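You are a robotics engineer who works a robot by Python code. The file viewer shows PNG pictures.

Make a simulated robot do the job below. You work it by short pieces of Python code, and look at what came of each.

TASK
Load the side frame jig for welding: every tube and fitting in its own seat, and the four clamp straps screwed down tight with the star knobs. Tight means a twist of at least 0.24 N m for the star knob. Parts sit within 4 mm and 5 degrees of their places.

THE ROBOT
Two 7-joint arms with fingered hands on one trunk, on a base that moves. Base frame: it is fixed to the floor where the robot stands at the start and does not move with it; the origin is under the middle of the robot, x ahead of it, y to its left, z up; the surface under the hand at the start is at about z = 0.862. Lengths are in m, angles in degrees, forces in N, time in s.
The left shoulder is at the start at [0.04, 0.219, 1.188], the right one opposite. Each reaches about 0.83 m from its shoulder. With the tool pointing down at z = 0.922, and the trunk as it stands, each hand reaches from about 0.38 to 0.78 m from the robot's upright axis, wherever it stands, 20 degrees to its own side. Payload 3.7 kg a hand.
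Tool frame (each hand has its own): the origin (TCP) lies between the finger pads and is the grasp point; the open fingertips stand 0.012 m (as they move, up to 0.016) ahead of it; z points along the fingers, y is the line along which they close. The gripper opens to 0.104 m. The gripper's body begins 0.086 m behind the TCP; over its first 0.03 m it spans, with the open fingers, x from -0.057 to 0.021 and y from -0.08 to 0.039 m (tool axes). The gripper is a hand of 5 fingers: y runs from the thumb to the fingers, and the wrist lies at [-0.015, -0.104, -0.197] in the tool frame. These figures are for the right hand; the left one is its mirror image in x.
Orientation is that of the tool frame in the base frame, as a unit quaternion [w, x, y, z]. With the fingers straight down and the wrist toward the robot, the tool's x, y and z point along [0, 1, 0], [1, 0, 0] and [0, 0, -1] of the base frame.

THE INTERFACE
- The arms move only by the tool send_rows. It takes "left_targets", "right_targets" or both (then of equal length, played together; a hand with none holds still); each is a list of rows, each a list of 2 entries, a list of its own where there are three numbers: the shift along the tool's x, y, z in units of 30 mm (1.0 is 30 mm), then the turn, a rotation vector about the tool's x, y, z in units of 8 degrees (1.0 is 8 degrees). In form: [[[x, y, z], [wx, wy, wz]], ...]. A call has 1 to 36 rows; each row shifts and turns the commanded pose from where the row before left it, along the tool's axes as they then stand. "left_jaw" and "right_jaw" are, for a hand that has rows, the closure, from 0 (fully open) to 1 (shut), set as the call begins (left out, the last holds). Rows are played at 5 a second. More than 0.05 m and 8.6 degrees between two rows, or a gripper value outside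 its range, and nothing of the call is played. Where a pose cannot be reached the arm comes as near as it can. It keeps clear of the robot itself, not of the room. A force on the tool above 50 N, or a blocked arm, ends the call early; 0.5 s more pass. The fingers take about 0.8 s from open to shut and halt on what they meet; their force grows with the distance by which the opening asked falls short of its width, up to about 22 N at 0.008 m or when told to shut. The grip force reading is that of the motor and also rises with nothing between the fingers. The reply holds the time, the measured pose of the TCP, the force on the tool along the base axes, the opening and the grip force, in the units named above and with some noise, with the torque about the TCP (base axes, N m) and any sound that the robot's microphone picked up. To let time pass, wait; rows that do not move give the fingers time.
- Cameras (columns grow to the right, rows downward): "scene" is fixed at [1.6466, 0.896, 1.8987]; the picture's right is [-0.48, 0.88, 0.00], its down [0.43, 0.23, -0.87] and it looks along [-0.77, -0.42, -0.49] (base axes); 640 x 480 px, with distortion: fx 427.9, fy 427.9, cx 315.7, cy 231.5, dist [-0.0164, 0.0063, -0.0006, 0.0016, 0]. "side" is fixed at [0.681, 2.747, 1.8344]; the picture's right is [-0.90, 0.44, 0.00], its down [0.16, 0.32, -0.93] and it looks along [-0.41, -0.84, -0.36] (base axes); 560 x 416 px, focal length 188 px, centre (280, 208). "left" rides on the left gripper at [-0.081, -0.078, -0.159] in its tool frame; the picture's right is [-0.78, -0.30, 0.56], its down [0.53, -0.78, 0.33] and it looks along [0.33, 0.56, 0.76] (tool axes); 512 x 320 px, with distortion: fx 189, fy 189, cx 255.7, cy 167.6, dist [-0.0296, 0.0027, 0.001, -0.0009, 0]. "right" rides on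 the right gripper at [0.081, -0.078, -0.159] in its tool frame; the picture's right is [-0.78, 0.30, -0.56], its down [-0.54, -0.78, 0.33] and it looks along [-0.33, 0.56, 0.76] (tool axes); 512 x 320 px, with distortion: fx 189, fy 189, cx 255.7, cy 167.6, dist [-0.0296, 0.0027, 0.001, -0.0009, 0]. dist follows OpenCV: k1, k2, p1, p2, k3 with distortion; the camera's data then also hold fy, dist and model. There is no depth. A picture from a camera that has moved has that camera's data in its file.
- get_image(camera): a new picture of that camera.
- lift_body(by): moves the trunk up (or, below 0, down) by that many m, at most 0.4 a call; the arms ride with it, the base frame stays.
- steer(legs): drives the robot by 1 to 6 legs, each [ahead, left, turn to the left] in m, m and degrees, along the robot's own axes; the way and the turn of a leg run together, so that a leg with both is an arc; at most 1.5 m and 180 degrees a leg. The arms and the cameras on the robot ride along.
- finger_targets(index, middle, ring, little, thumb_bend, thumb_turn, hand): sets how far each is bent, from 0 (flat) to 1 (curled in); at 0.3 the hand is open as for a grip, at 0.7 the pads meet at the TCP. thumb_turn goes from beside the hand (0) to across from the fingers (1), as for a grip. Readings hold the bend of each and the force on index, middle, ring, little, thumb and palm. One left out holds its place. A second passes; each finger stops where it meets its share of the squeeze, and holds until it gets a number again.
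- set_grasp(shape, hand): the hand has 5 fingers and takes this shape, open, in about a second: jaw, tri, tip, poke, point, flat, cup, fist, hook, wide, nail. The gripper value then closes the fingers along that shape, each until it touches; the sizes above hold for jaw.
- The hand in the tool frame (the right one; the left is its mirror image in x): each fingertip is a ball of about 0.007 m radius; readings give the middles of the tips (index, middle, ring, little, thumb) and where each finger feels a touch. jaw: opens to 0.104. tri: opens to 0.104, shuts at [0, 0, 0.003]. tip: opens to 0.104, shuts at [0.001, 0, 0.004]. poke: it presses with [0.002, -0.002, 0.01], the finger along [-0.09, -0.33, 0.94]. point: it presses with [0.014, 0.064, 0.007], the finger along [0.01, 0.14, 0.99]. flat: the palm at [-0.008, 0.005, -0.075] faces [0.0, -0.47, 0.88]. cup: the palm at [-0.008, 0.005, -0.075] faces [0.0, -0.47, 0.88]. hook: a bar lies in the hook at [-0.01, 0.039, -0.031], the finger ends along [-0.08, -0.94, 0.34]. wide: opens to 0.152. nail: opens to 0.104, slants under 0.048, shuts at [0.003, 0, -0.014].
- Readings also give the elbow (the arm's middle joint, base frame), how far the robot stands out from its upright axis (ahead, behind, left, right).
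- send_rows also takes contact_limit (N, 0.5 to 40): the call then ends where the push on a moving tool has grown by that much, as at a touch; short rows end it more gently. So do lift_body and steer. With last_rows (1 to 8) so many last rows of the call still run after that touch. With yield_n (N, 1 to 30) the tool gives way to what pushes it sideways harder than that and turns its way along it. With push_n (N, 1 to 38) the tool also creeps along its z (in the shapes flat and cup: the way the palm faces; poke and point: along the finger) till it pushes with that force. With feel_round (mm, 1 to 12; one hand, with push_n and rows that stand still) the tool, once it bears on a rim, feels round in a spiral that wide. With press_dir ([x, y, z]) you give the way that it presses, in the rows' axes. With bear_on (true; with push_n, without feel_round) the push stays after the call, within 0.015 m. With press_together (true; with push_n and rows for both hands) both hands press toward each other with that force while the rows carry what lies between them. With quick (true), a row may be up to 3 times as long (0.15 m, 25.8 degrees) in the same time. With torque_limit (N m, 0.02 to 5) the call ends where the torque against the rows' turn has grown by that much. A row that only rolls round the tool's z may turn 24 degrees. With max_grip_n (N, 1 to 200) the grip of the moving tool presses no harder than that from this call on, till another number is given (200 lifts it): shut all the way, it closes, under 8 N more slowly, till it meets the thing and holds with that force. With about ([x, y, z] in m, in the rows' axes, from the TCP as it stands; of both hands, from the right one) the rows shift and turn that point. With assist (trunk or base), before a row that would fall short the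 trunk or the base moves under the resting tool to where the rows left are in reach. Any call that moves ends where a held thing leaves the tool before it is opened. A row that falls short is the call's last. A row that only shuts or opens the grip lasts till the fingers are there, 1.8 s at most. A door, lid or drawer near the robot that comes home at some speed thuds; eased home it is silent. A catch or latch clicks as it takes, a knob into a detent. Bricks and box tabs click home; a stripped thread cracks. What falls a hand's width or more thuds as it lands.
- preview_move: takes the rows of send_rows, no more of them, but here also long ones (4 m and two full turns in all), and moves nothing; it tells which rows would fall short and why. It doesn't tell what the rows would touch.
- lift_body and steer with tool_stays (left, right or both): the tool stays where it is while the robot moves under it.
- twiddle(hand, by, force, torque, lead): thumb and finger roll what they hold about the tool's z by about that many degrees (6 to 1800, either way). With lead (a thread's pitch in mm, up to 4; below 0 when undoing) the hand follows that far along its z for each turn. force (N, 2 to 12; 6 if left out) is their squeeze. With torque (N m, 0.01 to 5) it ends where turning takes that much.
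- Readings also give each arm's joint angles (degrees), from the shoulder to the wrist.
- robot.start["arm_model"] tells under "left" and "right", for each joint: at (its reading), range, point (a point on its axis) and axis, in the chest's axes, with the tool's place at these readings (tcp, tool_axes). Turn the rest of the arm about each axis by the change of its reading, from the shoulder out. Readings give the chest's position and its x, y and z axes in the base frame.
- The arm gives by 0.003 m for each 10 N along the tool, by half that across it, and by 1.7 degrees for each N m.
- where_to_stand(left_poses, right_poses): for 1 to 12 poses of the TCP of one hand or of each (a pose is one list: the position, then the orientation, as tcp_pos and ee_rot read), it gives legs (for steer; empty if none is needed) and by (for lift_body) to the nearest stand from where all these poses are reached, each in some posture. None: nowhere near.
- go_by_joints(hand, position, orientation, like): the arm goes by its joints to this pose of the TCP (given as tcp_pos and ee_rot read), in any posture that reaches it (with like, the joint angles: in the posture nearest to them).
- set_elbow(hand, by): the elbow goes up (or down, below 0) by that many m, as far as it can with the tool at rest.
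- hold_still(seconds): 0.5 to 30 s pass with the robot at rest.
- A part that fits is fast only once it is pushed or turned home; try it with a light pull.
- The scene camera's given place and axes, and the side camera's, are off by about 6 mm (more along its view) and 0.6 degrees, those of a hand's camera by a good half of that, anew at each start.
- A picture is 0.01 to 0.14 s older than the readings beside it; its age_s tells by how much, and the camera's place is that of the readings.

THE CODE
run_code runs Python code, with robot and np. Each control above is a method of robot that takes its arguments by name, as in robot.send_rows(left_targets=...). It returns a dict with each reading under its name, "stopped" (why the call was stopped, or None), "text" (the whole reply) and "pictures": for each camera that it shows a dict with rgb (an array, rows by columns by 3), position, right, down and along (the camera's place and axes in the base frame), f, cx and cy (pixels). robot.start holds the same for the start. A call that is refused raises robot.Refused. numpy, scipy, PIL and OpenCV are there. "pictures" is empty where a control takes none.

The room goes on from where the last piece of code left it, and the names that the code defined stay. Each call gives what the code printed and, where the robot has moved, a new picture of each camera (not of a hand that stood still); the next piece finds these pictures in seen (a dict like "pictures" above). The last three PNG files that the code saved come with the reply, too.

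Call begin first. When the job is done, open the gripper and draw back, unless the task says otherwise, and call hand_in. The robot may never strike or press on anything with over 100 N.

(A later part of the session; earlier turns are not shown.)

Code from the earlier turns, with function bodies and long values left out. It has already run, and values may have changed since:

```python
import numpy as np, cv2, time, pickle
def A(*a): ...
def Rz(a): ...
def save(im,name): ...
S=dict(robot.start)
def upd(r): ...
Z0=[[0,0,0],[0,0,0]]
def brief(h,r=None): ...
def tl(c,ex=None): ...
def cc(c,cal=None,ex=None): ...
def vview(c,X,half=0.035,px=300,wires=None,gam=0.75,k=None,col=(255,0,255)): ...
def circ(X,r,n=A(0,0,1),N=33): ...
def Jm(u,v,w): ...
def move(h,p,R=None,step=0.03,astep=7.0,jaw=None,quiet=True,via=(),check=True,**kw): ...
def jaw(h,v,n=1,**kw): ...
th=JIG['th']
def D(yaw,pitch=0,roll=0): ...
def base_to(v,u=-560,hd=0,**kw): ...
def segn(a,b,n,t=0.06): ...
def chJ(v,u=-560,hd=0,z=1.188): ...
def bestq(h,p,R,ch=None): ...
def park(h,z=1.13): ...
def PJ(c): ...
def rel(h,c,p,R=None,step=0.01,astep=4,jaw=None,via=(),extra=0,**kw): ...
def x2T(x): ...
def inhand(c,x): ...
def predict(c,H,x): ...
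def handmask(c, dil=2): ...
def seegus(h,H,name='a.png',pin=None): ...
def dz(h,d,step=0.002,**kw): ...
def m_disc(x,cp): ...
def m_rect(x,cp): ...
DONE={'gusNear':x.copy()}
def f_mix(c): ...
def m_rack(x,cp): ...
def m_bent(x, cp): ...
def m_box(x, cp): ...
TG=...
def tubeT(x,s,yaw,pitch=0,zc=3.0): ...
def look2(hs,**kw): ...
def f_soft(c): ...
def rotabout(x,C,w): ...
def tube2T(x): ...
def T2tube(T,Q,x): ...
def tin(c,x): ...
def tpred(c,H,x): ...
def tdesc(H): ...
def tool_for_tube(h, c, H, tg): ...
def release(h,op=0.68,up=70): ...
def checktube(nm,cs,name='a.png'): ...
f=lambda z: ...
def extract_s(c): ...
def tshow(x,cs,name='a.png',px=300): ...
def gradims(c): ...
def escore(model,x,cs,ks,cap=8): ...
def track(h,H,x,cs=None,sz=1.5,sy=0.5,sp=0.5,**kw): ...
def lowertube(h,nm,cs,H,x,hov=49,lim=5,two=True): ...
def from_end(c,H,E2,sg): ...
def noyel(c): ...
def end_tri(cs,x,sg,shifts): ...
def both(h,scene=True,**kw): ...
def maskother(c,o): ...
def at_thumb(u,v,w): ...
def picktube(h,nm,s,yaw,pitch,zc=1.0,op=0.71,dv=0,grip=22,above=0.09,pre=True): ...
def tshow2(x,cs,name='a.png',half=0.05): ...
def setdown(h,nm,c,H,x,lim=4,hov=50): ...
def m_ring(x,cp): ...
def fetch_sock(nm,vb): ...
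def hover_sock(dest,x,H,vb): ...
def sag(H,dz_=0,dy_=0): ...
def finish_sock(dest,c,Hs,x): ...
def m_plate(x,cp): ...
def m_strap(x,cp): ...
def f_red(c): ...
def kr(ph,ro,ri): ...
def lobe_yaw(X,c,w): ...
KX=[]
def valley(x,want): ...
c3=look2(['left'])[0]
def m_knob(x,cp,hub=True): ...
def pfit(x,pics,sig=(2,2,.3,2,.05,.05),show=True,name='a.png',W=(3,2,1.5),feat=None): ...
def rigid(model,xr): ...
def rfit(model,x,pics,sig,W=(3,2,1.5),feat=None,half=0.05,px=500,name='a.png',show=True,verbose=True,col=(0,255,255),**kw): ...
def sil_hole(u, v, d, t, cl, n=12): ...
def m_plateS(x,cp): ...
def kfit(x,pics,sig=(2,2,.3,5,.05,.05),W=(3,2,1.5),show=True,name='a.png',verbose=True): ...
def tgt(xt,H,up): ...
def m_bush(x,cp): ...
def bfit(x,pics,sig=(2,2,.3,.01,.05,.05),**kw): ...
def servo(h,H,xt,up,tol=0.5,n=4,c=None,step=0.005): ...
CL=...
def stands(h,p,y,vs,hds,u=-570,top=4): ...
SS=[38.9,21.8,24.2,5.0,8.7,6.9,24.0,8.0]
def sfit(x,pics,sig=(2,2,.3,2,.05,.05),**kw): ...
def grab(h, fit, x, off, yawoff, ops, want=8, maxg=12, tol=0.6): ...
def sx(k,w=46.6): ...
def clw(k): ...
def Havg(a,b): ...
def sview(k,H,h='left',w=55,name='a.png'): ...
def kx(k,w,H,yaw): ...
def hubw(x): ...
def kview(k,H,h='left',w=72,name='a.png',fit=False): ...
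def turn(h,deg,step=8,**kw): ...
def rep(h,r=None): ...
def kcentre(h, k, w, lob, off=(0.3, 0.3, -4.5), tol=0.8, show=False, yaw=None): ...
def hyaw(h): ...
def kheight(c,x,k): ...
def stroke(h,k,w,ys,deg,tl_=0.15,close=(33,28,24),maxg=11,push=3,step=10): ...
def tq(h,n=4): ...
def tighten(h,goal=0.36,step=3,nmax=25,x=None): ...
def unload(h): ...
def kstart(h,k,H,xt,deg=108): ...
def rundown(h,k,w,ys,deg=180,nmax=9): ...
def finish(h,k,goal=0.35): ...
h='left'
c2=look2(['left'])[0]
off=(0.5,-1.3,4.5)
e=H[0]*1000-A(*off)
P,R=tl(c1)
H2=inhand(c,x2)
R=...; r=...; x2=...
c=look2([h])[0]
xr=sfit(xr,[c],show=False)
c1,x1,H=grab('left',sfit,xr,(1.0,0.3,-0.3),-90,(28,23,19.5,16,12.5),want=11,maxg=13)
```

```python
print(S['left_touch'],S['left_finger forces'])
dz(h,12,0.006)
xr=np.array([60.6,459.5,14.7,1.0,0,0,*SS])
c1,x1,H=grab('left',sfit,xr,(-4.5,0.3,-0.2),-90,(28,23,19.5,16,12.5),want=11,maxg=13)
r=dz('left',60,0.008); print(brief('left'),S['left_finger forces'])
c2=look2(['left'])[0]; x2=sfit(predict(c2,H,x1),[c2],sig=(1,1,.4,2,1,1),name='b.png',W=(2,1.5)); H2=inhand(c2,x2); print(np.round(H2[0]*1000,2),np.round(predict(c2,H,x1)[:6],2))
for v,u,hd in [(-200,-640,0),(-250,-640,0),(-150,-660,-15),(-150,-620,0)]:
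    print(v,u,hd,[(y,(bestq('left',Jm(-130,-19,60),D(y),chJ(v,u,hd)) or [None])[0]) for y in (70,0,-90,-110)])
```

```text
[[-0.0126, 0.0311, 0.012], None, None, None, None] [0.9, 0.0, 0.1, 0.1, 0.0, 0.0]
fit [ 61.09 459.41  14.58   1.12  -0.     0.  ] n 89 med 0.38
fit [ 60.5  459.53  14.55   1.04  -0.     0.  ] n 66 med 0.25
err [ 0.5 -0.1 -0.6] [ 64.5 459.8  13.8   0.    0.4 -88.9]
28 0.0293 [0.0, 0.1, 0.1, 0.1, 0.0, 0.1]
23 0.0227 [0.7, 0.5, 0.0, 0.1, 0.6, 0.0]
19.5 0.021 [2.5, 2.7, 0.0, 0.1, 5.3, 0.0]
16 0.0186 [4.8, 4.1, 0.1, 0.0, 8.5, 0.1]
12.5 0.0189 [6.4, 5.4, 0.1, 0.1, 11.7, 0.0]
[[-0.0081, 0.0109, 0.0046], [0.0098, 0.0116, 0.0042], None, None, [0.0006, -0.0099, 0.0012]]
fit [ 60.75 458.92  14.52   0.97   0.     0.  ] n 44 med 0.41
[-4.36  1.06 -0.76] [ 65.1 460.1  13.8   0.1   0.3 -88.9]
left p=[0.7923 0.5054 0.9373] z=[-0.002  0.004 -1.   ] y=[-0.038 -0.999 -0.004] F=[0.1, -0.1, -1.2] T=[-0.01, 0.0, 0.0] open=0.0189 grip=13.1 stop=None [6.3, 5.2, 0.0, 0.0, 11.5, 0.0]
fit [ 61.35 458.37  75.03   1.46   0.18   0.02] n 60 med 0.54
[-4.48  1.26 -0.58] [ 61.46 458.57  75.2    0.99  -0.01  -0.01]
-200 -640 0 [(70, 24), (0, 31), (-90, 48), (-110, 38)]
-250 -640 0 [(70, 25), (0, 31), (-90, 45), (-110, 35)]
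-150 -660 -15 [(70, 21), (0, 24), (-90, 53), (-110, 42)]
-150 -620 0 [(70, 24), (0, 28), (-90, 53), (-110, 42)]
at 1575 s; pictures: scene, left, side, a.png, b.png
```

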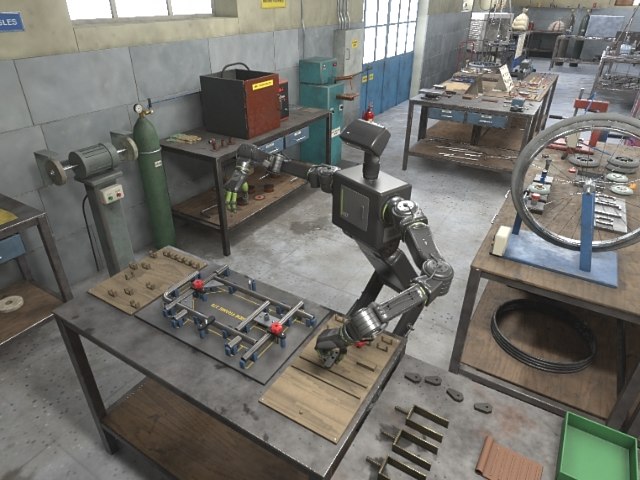

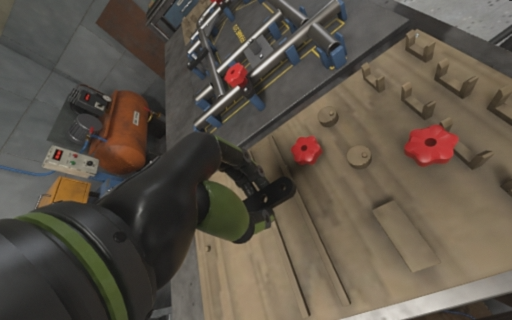

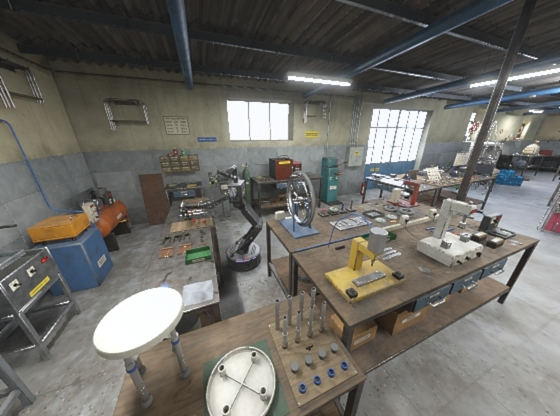

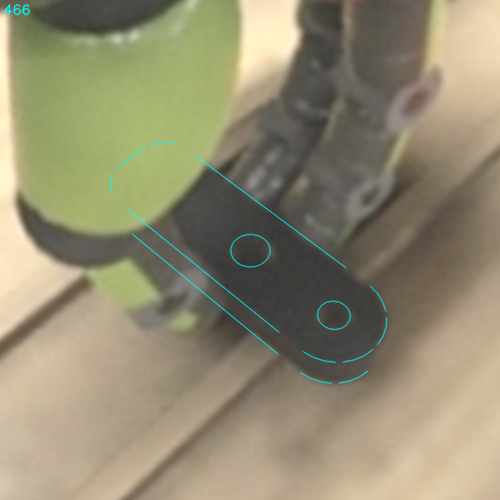

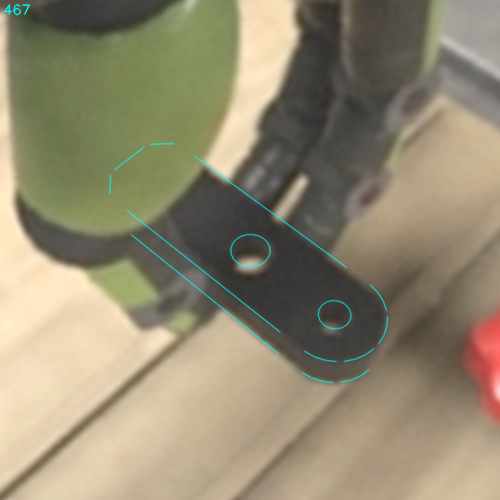

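```python
H=Havg(H,H2)
move(h,Jm(0,380,165),D(-70),via=[(Jm(60,455,150),D(-85))])
base_to(-190,u=-650,hd=-22); base_to(-190,u=-650,hd=0)
xt=sx(1,48); p,R=tgt(xt,H,45)
move('left',p,R,via=[(p+A(0,0,0.06),R)])
print(S['left_joint angles'])
c=look2([h])[0]; xg=predict(c,H,xt); print(c['nl'],np.round(xg[:6],2))
x3=sfit(xg,[c],sig=(1,1,.3,2,.5,.5),W=(2,1.5),feat=f_soft,px=600,name='b.png'); print(np.round(inhand(c,x3)[0]*1000,2))
save(vview(c,Jm(xg[0],xg[1],65),0.06,800,m_strap(xg,cc(c)['position'])+clw(1),col=(0,255,255))[0],'a.png')
```

```text
base [-647. -191.] -21.4 None
base [-644. -186.] 0.4 None
[79.2, 42.9, -78.8, 78.0, 113.1, -72.2, -60.6]
30 [-129.22  -18.8    93.79   -0.02   -0.02   -0.07]
fit [-128.67  -18.79   93.74   -0.32   -0.04   -0.09] n 55 med 0.50
[-3.87  1.14 -0.62]
at 1585 s; pictures: scene, right, left, side, b.png, a.png
```

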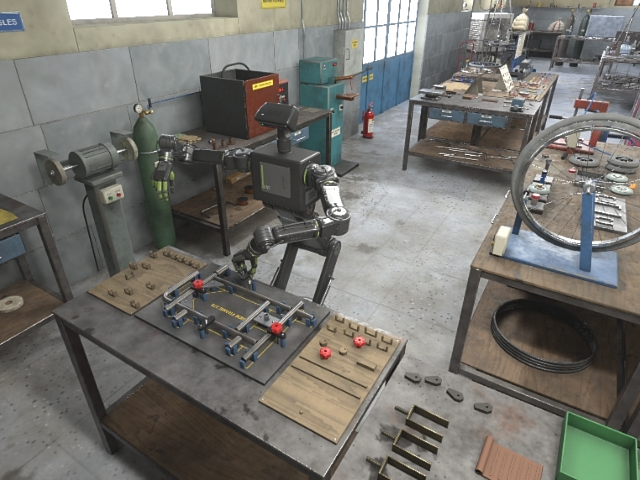

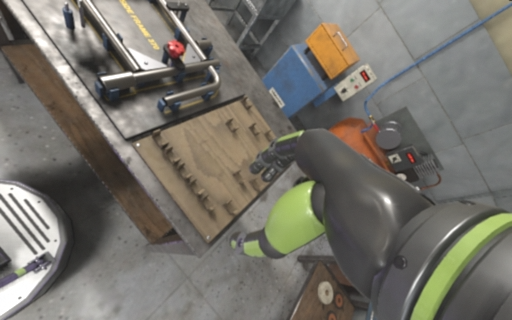

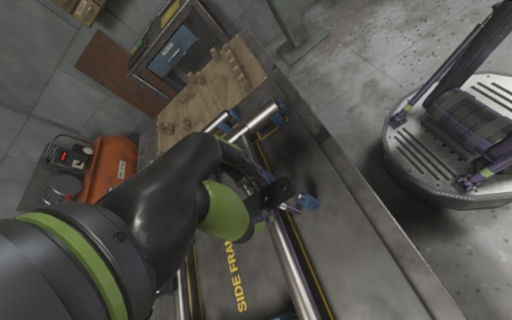

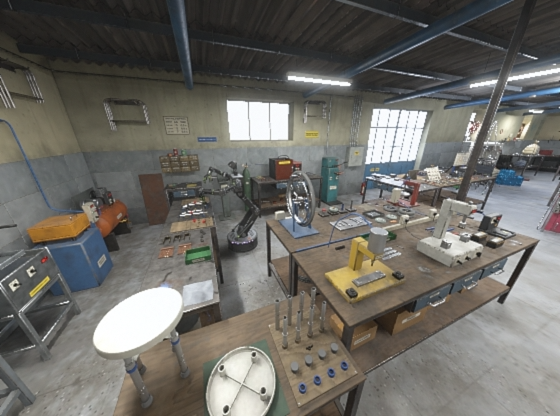

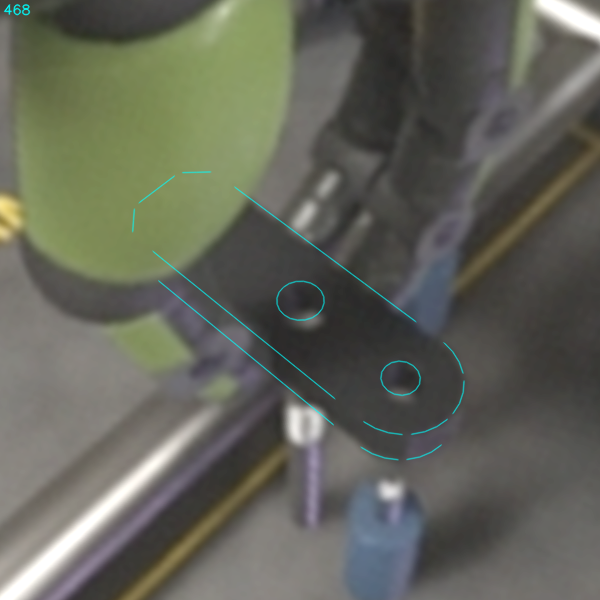

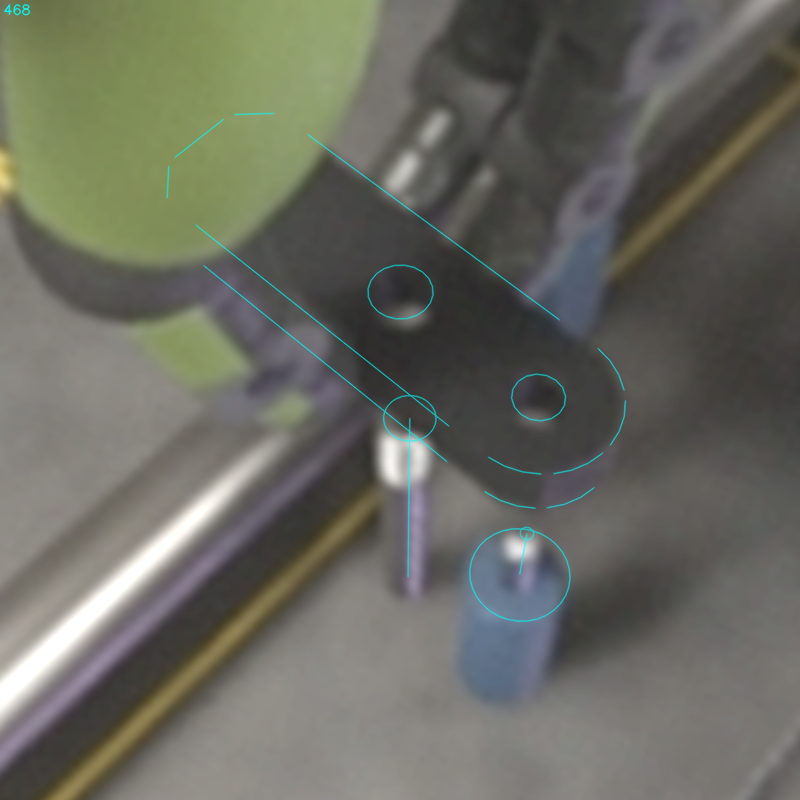

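```python
def m_clamp(x,cp):
    T,Q=x2T(x); cl=Q.T@(cp-T)*1000; out=[]
    for u,r,z0,z1 in ((-24,8,2,26),(0,4,2,22)):
        d=cl[:2]-A(u,0); a0=np.arctan2(d[1],d[0]); b=np.arccos(r/np.linalg.norm(d))
        for s in (-1,1):
            e=A(u+r*np.cos(a0+s*b),r*np.sin(a0+s*b),0); out.append(segn(e+A(0,0,z0),e+A(0,0,z1),12,0.02))
        if r>5:
            a=a0+np.linspace(-b,b,17)*0.85; out.append(np.c_[u+r*np.cos(a),r*np.sin(a),0*a])
    return [o/1000@Q.T+T for o in out]
def cfit(k,c,**kw):
    return rfit(m_clamp,[*CL[k]['stud'],0,CL[k]['hd'],0,0],[c],(1.5,1.5,.02,.1,.02,.02),W=(2,1.5),feat=f_soft,mask=False,**kw)
xc=cfit(1,c,name='b.png',px=700)
H=Havg(H,inhand(c,x3))
xt=sx(1,48); xt[:2]=xc[:2]
p,R=tgt(xt,H,24.5); rel(h,c,p,R,step=0.005,contact_limit=3)
c=look2([h])[0]; xc=cfit(1,c,px=700); xg=predict(c,H,xt); print(c['nl'],np.round(xg[:6],2))
```

```text
fit [-130.41  -18.26    0.      0.03    0.     -0.  ] n 70 med 0.41
fit [-130.3   -19.72    0.      0.01    0.      0.  ] n 67 med 0.24
24 [-130.13  -19.04   70.23   -0.19   -0.02   -0.14]
at 1588 s; pictures: scene, left, side, b.png, a.png
```

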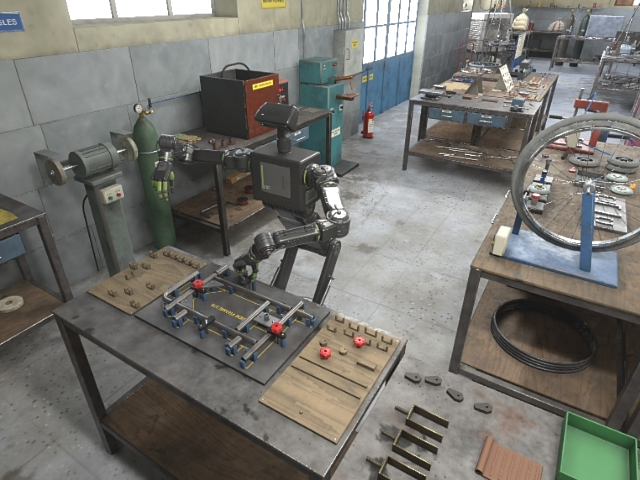

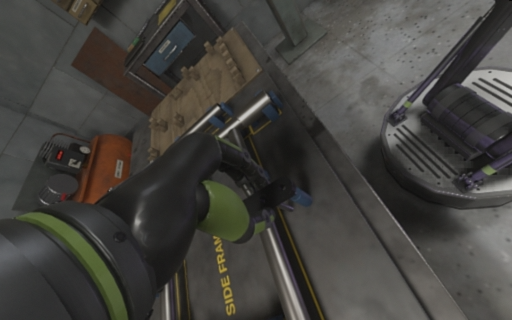

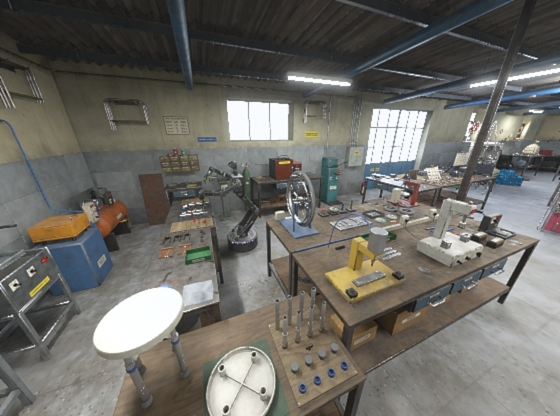

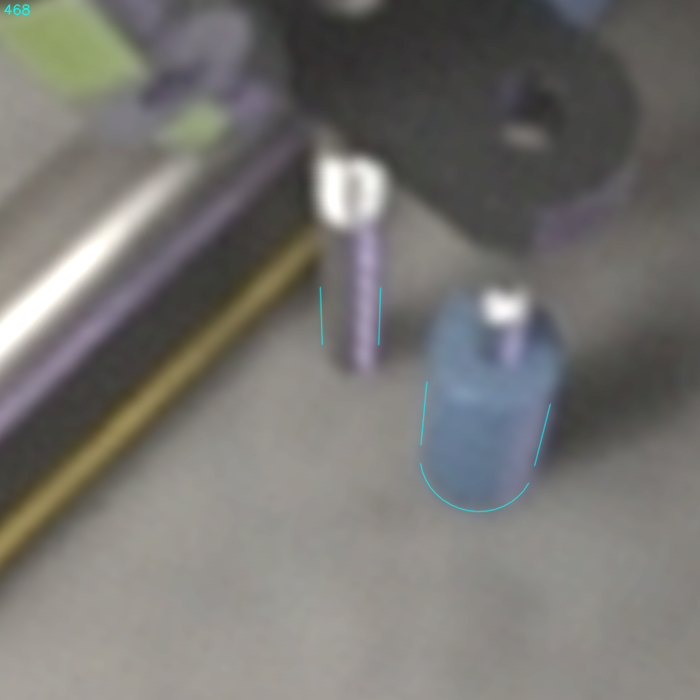

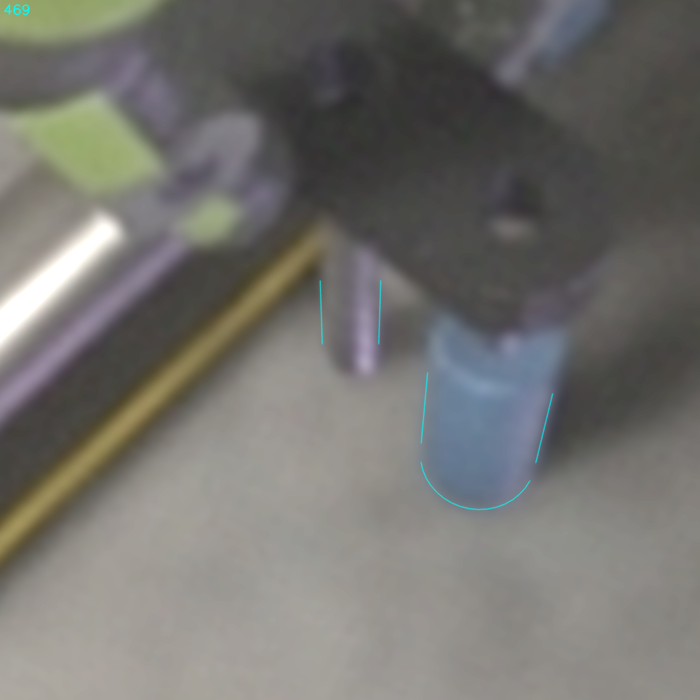

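```python
xt[:2]=xc[:2]
p1,R=tgt(xt,H,22.3); p,R=tgt(xt,H,-2); r=rel('left',c,p,R,step=0.0015,via=[(p1,R)],contact_limit=3)
c=look2([h])[0]; xg=predict(c,H,xt); print(c['nl'],np.round(xg[:6],2)); rep(h)
save(vview(c,Jm(*xg[:3]),0.055,700,m_strap(xg,cc(c)['position'])+clw(1),col=(0,255,255))[0],'a.png')
```

```text
STOP stopped in row 11 (left hand): the force on the tool changed by as much as was asked; the commanded pose now lies on the row's line, as far along as the tool got
17 [-130.77  -19.1    60.77    0.3    -0.01   -0.06]
t 1591 [-127.   -18.5   59.8] yaw -89.7 F [1.8, -0.4, 1.0] T [-0.01, -0.03, -0.01] op 0.018 ff [6.8, 6.0, 12.0]  []
at 1591 s; pictures: scene, left, side, a.png
```

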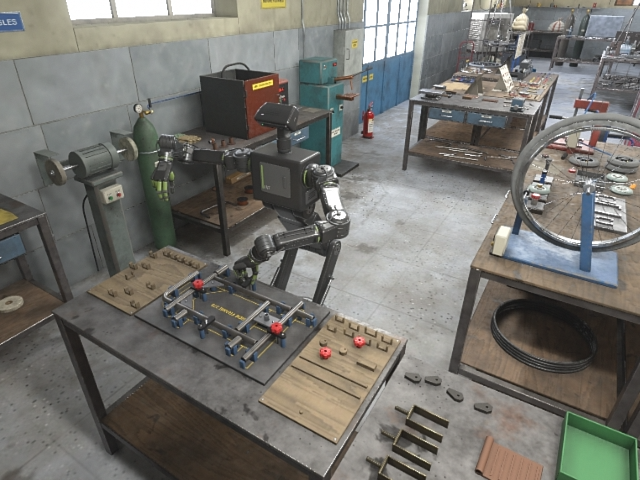

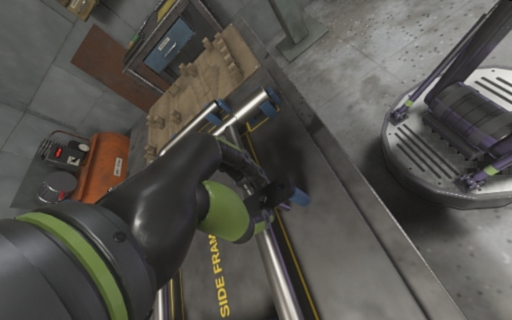

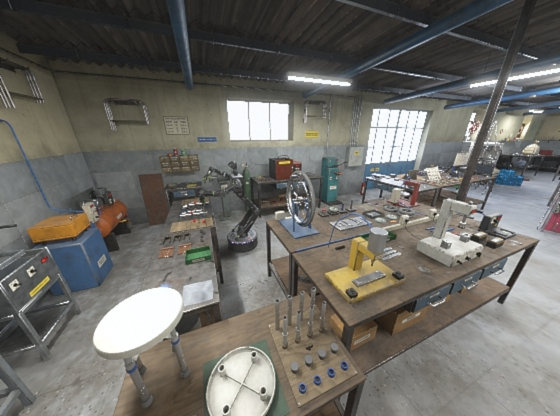

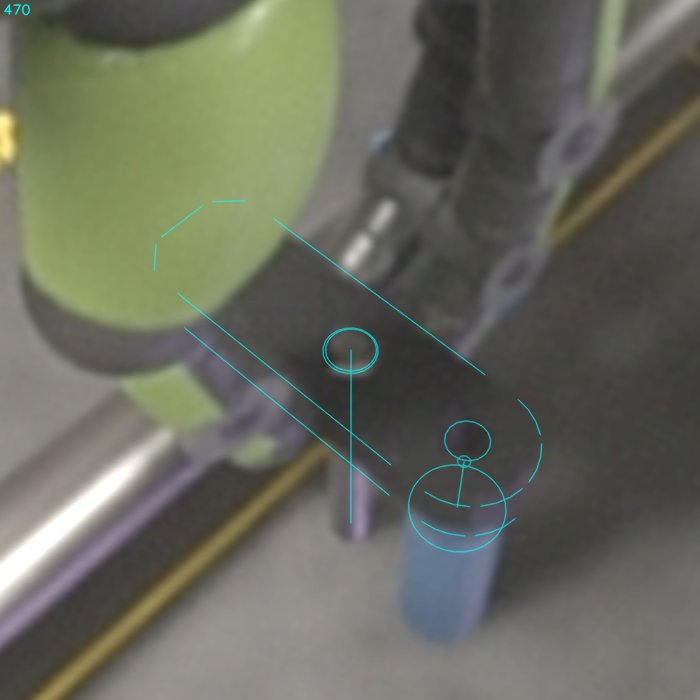

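```python
print(np.round(tq(h,4),2))
P,R=tl(c); r=rel(h,c,P+Rz(th)@A(0.0006,0,-0.015),R,step=0.001,via=[(P+Rz(th)@A(0.0006,0,0),R)],contact_limit=4)
c=look2([h])[0]; xg=predict(c,H,xt); print(c['nl'],np.round(xg[:6],2)); rep(h); print(np.round(tq(h,4),2))
save(vview(c,Jm(*xg[:3]),0.055,700,m_strap(xg,cc(c)['position'])+clw(1),col=(0,255,255))[0],'a.png')
```

```text
[-0.02  0.    0.01  2.12 -0.8  -0.07]
STOP stopped in row 16 (left hand): the force on the tool changed by as much as was asked; the commanded pose now lies on the row's line, as far along as the tool got
0 [-130.41  -19.59   48.86    0.24    0.03   -0.07]
t 1596 [-126.   -19.2   48. ] yaw -89.7 F [0.4, 0.2, 0.4] T [-0.04, 0.04, -0.02] op 0.0183 ff [6.3, 6.2, 12.8]  []
[-0.01  0.    0.    0.28  0.55 -0.22]
at 1598 s; pictures: scene, left, side, a.png
```

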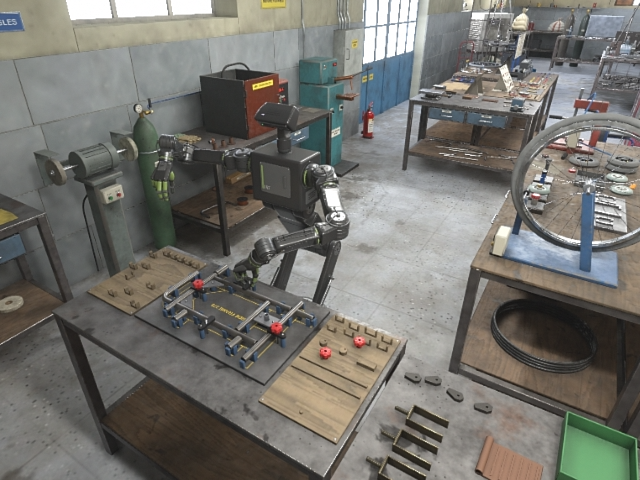

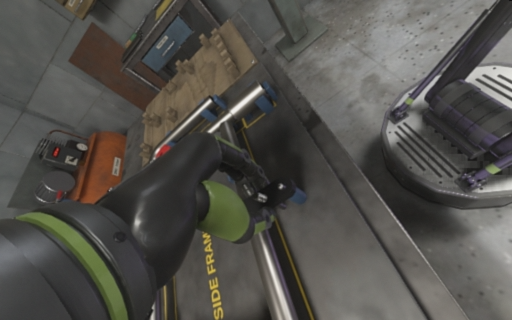

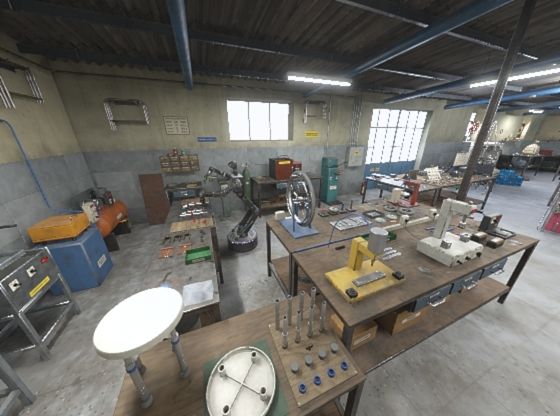

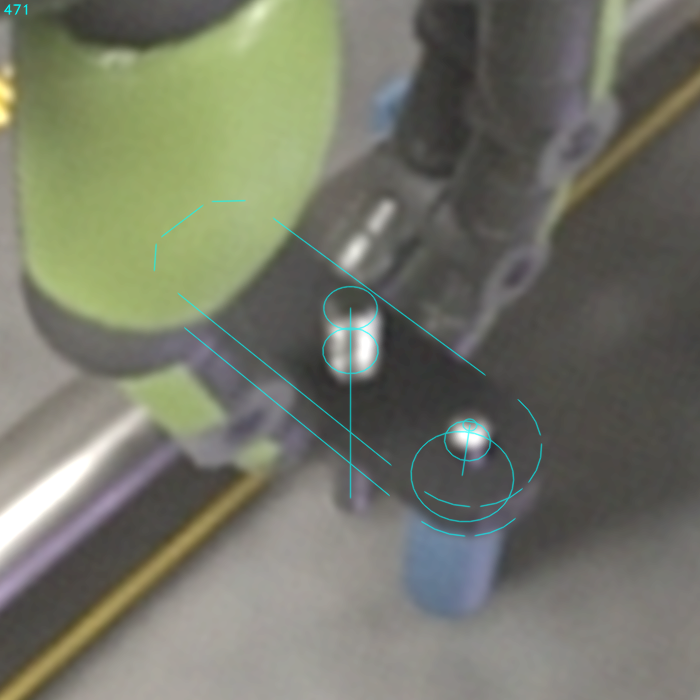

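```python
dz('left',-0.5,0.001)
jaw('left',1-25/104,3); release('left',1-36/104,55)
c=look2([h])[0]; print(c['nl']); xs1=sfit(sx(1,48),[c],sig=(1,1,.5,2,1,1),W=(2.5,1.5),px=600,feat=f_soft,name='b.png'); DONE['strap1']=xs1
move(h,Jm(-130,20,160),D(20),via=[(Jm(-130,-19,150),D(-80))])
base_to(170,u=-620,hd=0)
x=KX[0].copy(); x[2]=25.0; y=valley(x,69); x[3]=y-30
move('left',Jm(x[0],x[1],70),D(y),jaw=1-46/104,via=[(Jm(x[0],x[1],130),D(y))]); print(S['left_joint angles'])
c=look2([h])[0]; x1=kfit(x,[c],show=False)
tipw=[circ(Jm(x1[0],x1[1],17)+D(y)@A(a,b,0)/1000,0.008) for a,b in ((-9,30),(9,30),(0,-30))]
save(np.hstack([vview(q,Jm(x1[0],x1[1],15),0.07,700,tipw,col=(0,255,255))[0] for q in (c,c3)]),'a.png')
```

```text
30
fit [-130.4   -19.71   48.      2.07   -0.2    -0.27] n 89 med 0.51
base [-620.  160.] 0.2 None
[84.0, 46.0, -92.8, 96.5, 52.5, -101.9, 118.3]
fit [-96.8  471.66  24.91  37.69  -0.     0.  ] n 106 med 0.30
at 1613 s; pictures: scene, right, left, side, b.png, a.png
```

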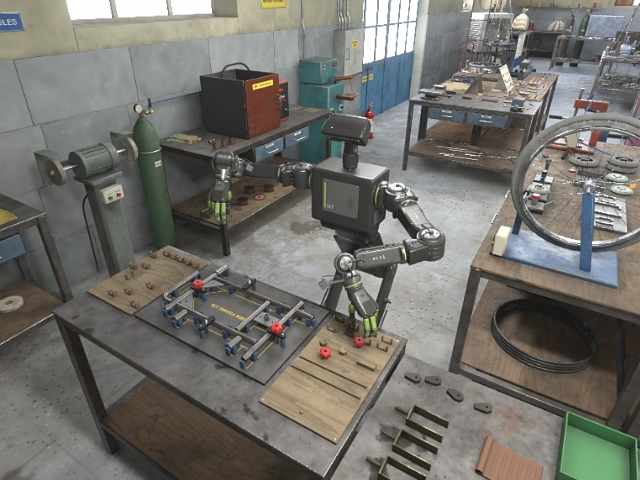

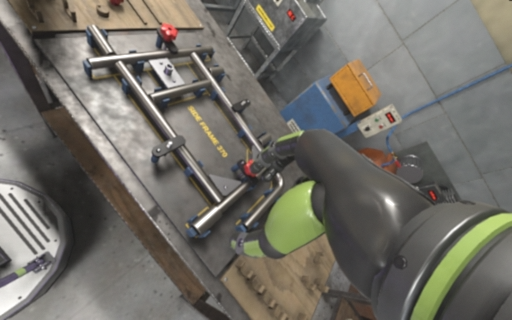

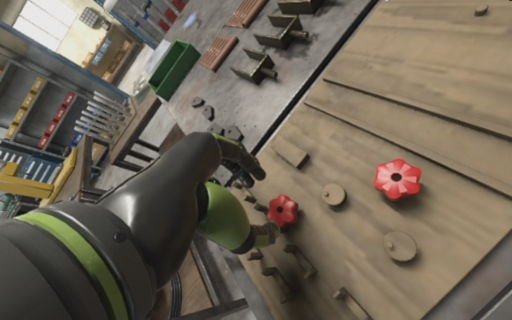

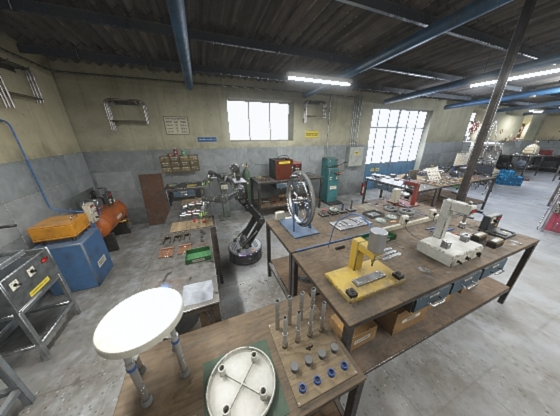

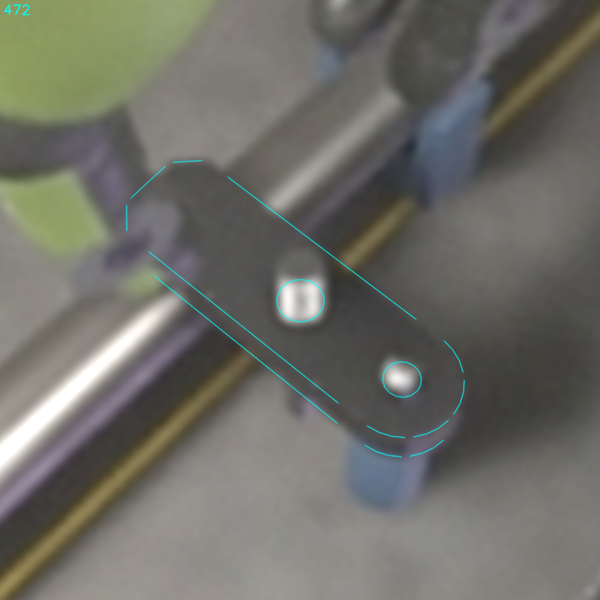

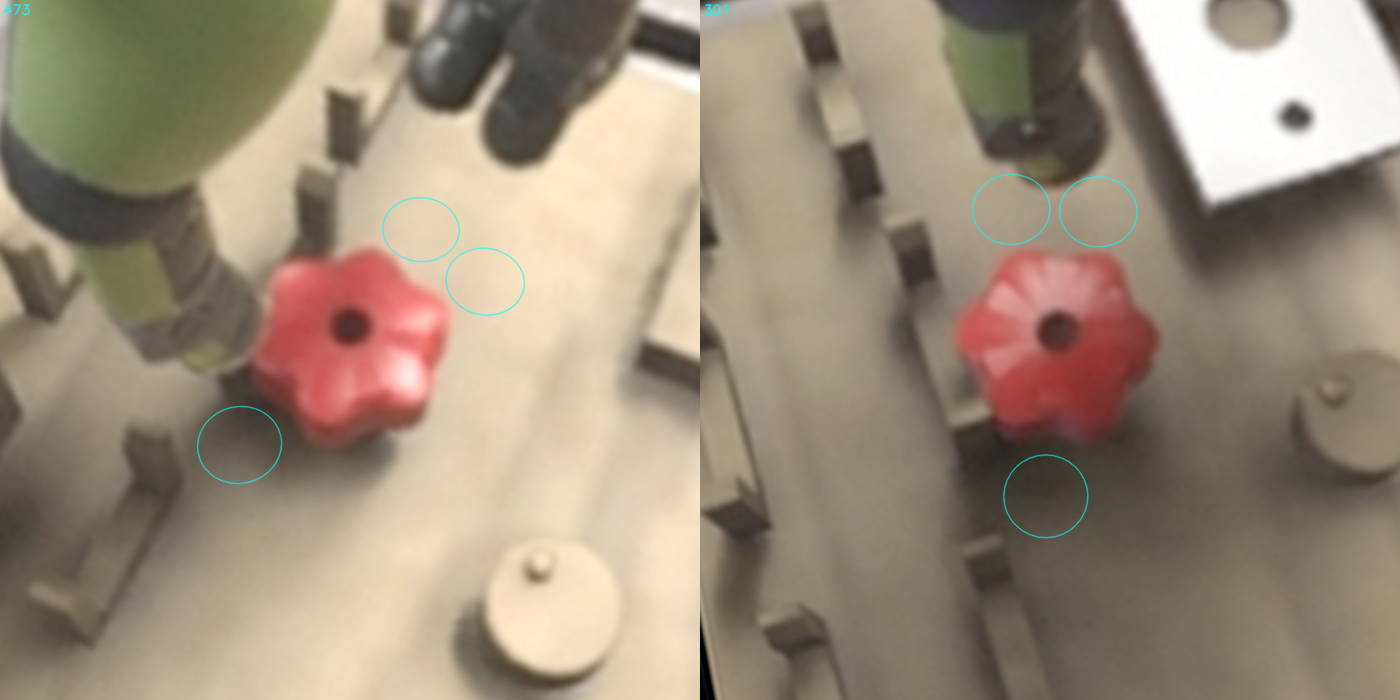

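```python
c1,x1,H=grab('left',kfit,x1,(0,0,-4.2),30,(40,35,31.5,28,24.5,21),want=8,maxg=11,tol=0.8)
r=dz('left',60,0.008); print(brief('left'),S['left_finger forces'])
c2=look2(['left'])[0]; x2=kfit(predict(c2,H,x1),[c2],sig=(1,1,.4,3,1.5,1.5),name='b.png',W=(2,1.5)); H2=inhand(c2,x2); print(np.round(H2[0]*1000,2),np.round(predict(c2,H,x1)[:6],2))
H=Havg(H,H2)
```

```text
fit [-96.9  471.67  24.83  37.84  -0.     0.  ] n 95 med 0.22
fit [-96.44 472.39  24.81  37.4   -0.     0.  ] n 81 med 0.12
err [0.2 1.3 1.3] [-96.7 471.1  21.9  -0.3  -0.   68.2]
fit [-96.19 471.44  24.75  37.85  -0.     0.  ] n 82 med 0.17
err [-0.8 -0.  -0.1] [-96.9 471.7  20.4  -0.3  -0.   68.3]
40 0.0391 [0.0, 0.0, 0.0, 0.0, 0.0, 0.1]
35 0.0371 [0.0, 0.1, 0.0, 0.0, 0.0, 0.0]
31.5 0.0317 [0.4, 0.5, 0.1, 0.0, 0.7, 0.1]
28 0.0295 [3.6, 3.1, 0.0, 0.1, 6.7, 0.1]
24.5 0.029 [5.4, 4.8, 0.0, 0.1, 10.4, 0.0]
[[-0.0092, 0.0173, 0.0032], [0.009, 0.0173, 0.0038], None, None, [-0.0001, -0.0169, 0.0035]]
fit [-96.54 473.46  24.76  38.96  -0.     0.  ] n 50 med 0.12
[-0.38  1.22 -4.06] [-97.3 472.5  20.7  -0.3  -0.1  68.2]
left p=[0.6311 0.5271 0.9416] z=[-0.005 -0.005 -1.   ] y=[ 0.425  0.905 -0.007] F=[0.5, -0.1, -0.6] T=[0.01, 0.01, -0.01] open=0.0291 grip=11.3 stop=None [5.5, 4.6, 0.0, 0.0, 10.1, 0.0]
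fit [-95.27 473.77  83.16  39.72  -0.83  -0.35] n 51 med 0.16
[-0.45  1.24 -3.93] [-95.34 473.78  83.29  38.97  -0.49   0.25]
at 1627 s; pictures: scene, left, side, a.png, b.png
```

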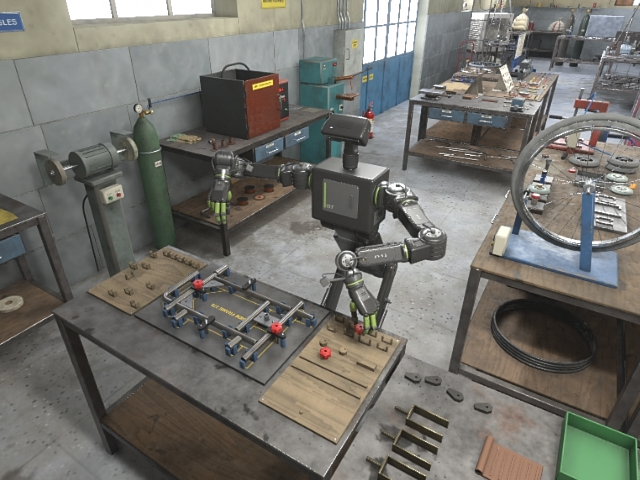

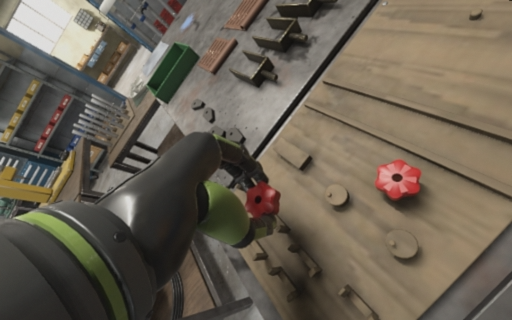

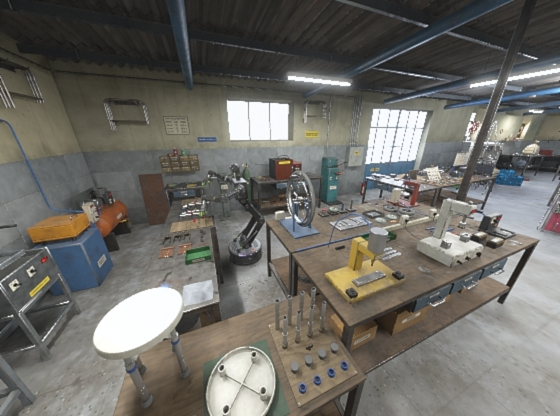

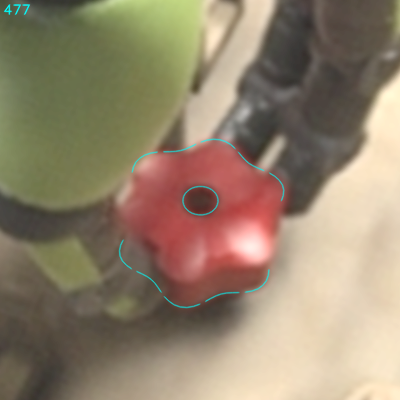

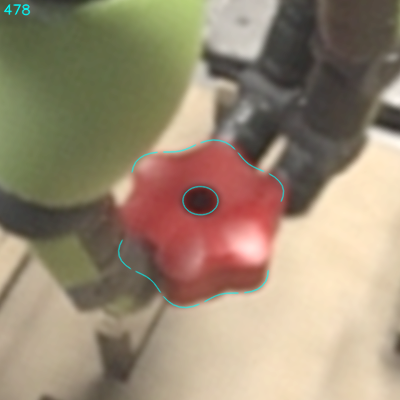

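```python
H=(H[0]+A(-0.25,-0.25,-0.5)/1000,H[1])
move(h,Jm(-110,420,165),D(10),via=[(Jm(-96,471,150),D(60))])
base_to(-190,u=-650,hd=0)
xt=kx(1,87.8,H,0); p,R=tgt(xt,H,8)
move('left',p,R,via=[(p+A(0,0,0.06),R)])
move('right',Jm(-215,-225,70),D(45),via=[(Jm(-215,-300,170),D(35))])
cl_,cr_,xg=kview(1,H,w=78)
x3=kfit(xg,[cl_,cr_],sig=(1,1,1.5,3,1.5,1.5),W=(2.5,1.5),show=False); H3=inhand(cl_,x3); print(np.round(H[0]*1000,2),np.round(H3[0]*1000,2))
print({k:np.round(v,1) for k,v in TG.items()})
```

```text
base [-650. -190.] 0.2 None
37 0 [-130.7   -18.44   96.3   -28.91    0.23   -0.15] left p=[0.567  0.0402 0.9537] z=[ 0.007 -0.007 -1.   ] y=[ 0.998 -0.059  0.007] F=[0.0, 0.6, 0.2] T=[0.0, -0.04, 0.0] open=0.0289 grip=10.7 stop=None
fit [-131.34  -19.46   98.02  -28.42    0.92   -0.98] n 79 med 0.51
[-0.66  0.98 -4.49] [-1.69  0.35 -6.22]
{'back': array([ 12.6, 205.4,  27.3,   0. ,   0. ,  22. , 330. ]), 'post': array([   7.6, -189.7,   27.3,    0. ,    0. ,   22. ,  260. ]), 'caster': array([-154.1, -189.8,   27.3,    0. ,    0. ,   32. ,   60. ]), 'rail2': array([ 97.6,   7.8,  27.3,  90. ,   0. ,  22. , 370. ]), 'rail1': array([-102.5,    7.8,   27.3,   90. ,    0. ,   22. ,  370. ]), 'brace': array([ -2.4, 100.4,  27.3,   0. ,   0. ,  22. , 175. ]), 'sockL': array([134.8, 130.5,  27.3,   0. ,   0. ,  25. ,  50. ]), 'sockR': array([ 134.8, -119.6,   27.3,    0. ,    0. ,   25. ,   50. ]), 'lever': array([-102.5,  253. ,   27.3,   90. ,    0. ,   22. ,   70. ]), 'bent': array([  97.6, -261.9,   27.3,    0. ,    0. ,    0. ,  189. ,   60. ,   35.5])}
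at 1639 s; pictures: scene, right, left, side, a.png
```

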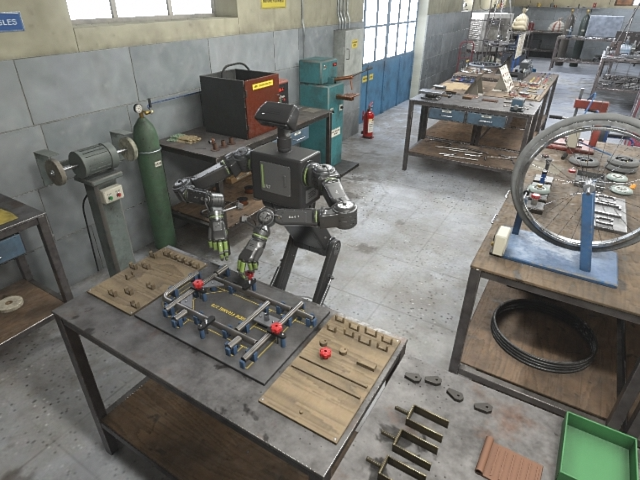

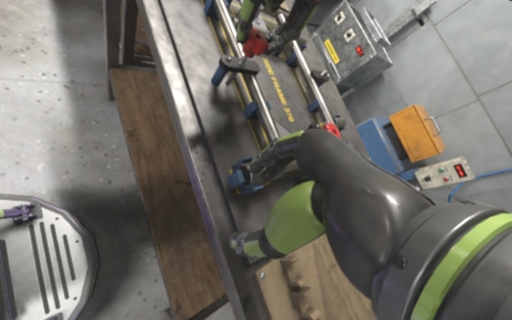

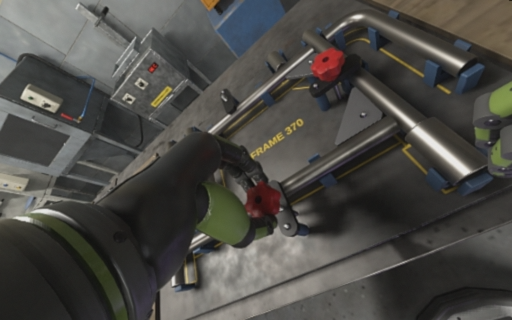

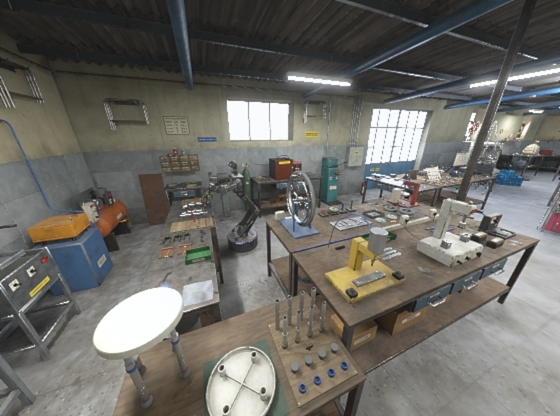

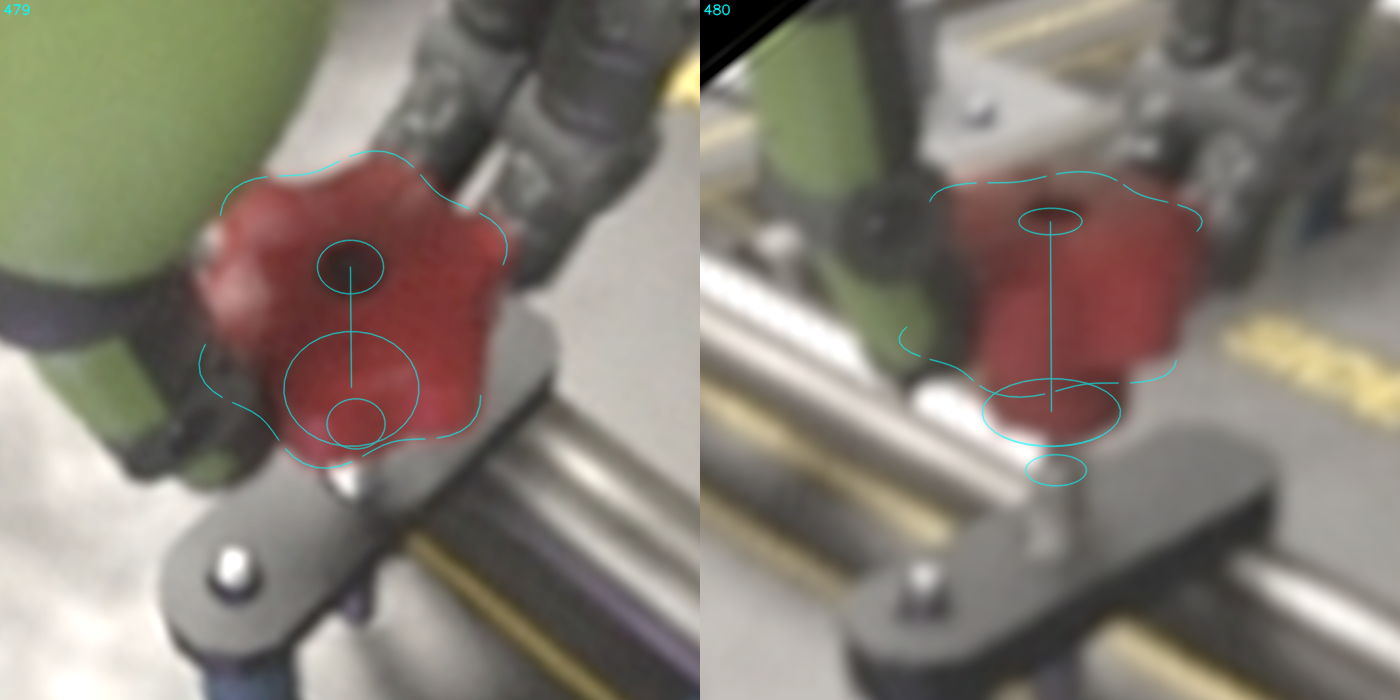

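```python
H=(H[0]+A(-0.15,-0.25,-0.4)/1000,H[1]); xt=kx(1,87.8,H,0)
move('right',Jm(-215,-300,180),D(30),via=[(Jm(-215,-225,140),D(45))]); park('right')
ok=kstart('left',1,H,xt,deg=112)
if ok:
    w,done=rundown('left',1,80.3,66,nmax=4); print(w,done)
```

```text
33 [-131.    -19.73   96.66  -28.98   -0.12    0.06]
52 [-130.3   -18.72   89.42  -28.97   -0.11   -0.  ]
48 [-130.21  -19.88   90.59  -28.95    0.32   -0.17]
49 [-131.06  -19.1    90.5   -28.94   -0.2     0.13]
38 [-130.53  -19.07   90.5   -28.98   -0.21    0.12]
STOP stopped in row 11 (left hand): the force on the tool changed by as much as was asked; the commanded pose now lies on the row's line, as far along as the tool got
[-130.45  -19.38   81.44  -28.95    0.17   -0.15]
fit [-130.54  -19.43   81.36  -28.37   -0.41   -0.61] n 56 med 0.27
t 1655 [-130.7  -20.5   75.8] yaw -111.8 F [0.4, 0.6, 2.8] T [-0.04, 0.03, 0.03] op 0.0284 ff [5.7, 4.8, 11.2] None []
33 [-130.96  -20.33   80.65 -140.65   -0.34    0.38]
fit [-130.57  -20.43   80.73 -140.05    0.19    0.47] n 55 med 0.18
  nl 71 knob [-130.8  -17.7   80.3   39.4] err [-0.9  1.2 -2.9] dyaw 1.1
  nl 78 knob [-130.5  -18.6   80.3   37.6] err [ 0.8 -0.1  0.3] dyaw -1.7
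  height 81.32 (assumed 80.30)
t 1666 [-128.9  -19.2   75.3] yaw 69.4 F [2.0, 0.0, 0.0] T [0.02, -0.03, 0.01] op 0.0294 ff [5.6, 4.6, 10.3]  []
t 1670 [-129.9  -18.6   75. ] yaw -110.8 F [-3.7, 0.0, 1.1] T [0.01, 0.03, 0.03] op 0.0292 ff [6.5, 5.7, 9.9] None []
  nl 71 knob [-130.4  -19.5   80.    39.8] err [ 0.1 -0.3 -1.2] dyaw 0.4
  nl 76 knob [-130.3  -18.5   80.    39.6] err [-0.3 -0.4 -0.1] dyaw -0.3
  height 81.01 (assumed 80.02)
t 1679 [-130.2  -18.6   75.4] yaw 69.8 F [0.1, -0.2, 0.4] T [0.01, -0.01, 0.0] op 0.0297 ff [4.9, 5.4, 9.9]  []
t 1683 [-130.3  -19.5   73.9] yaw -110.4 F [-0.9, -1.4, 2.7] T [-0.03, -0.01, 0.01] op 0.0309 ff [5.9, 5.7, 9.9] None []
  nl 75 knob [-130.3  -19.5   79.7   39.7] err [ 0.3  0.1 -3.6] dyaw 0.2
  nl 72 knob [-130.3  -20.1   79.7   39.6] err [-1.  -1.4  0.2] dyaw -0.4
  nl 75 knob [-130.3  -19.7   79.7   39.7] err [-0.3 -0.   0.3] dyaw 0.1
  height 79.05 (assumed 79.72)
t 1695 [-129.9  -20.1   75. ] yaw 69.6 F [1.0, 0.1, -0.4] T [-0.02, -0.03, 0.0] op 0.0298 ff [5.3, 5.3, 9.6]  []
t 1699 [-130.3  -18.8   74.5] yaw -110.3 F [-3.3, 1.1, 3.0] T [0.02, 0.02, 0.04] op 0.029 ff [5.5, 5.1, 10.6] None []
  nl 72 knob [-130.4  -17.3   78.9   41.7] err [-0.3  0.9 -0.9] dyaw 2.2
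  nl 72 knob [-130.4  -18.7   78.9   42. ] err [ 0.3 -0.2  0.1] dyaw 0.4
  height 79.67 (assumed 78.87)
t 1709 [-129.5  -18.7   73.7] yaw 71.7 F [-0.5, -0.8, -0.3] T [0.0, 0.0, 0.0] op 0.0295 ff [5.4, 4.5, 9.9]  []
t 1713 [-131.4  -19.2   73.8] yaw -108.5 F [-3.2, -1.3, 3.7] T [0.0, 0.01, 0.03] op 0.0284 ff [6.1, 5.6, 9.9] None []
78.51174791160206 False
at 1713 s; pictures: scene, right, left, side, b.png, a.png
```

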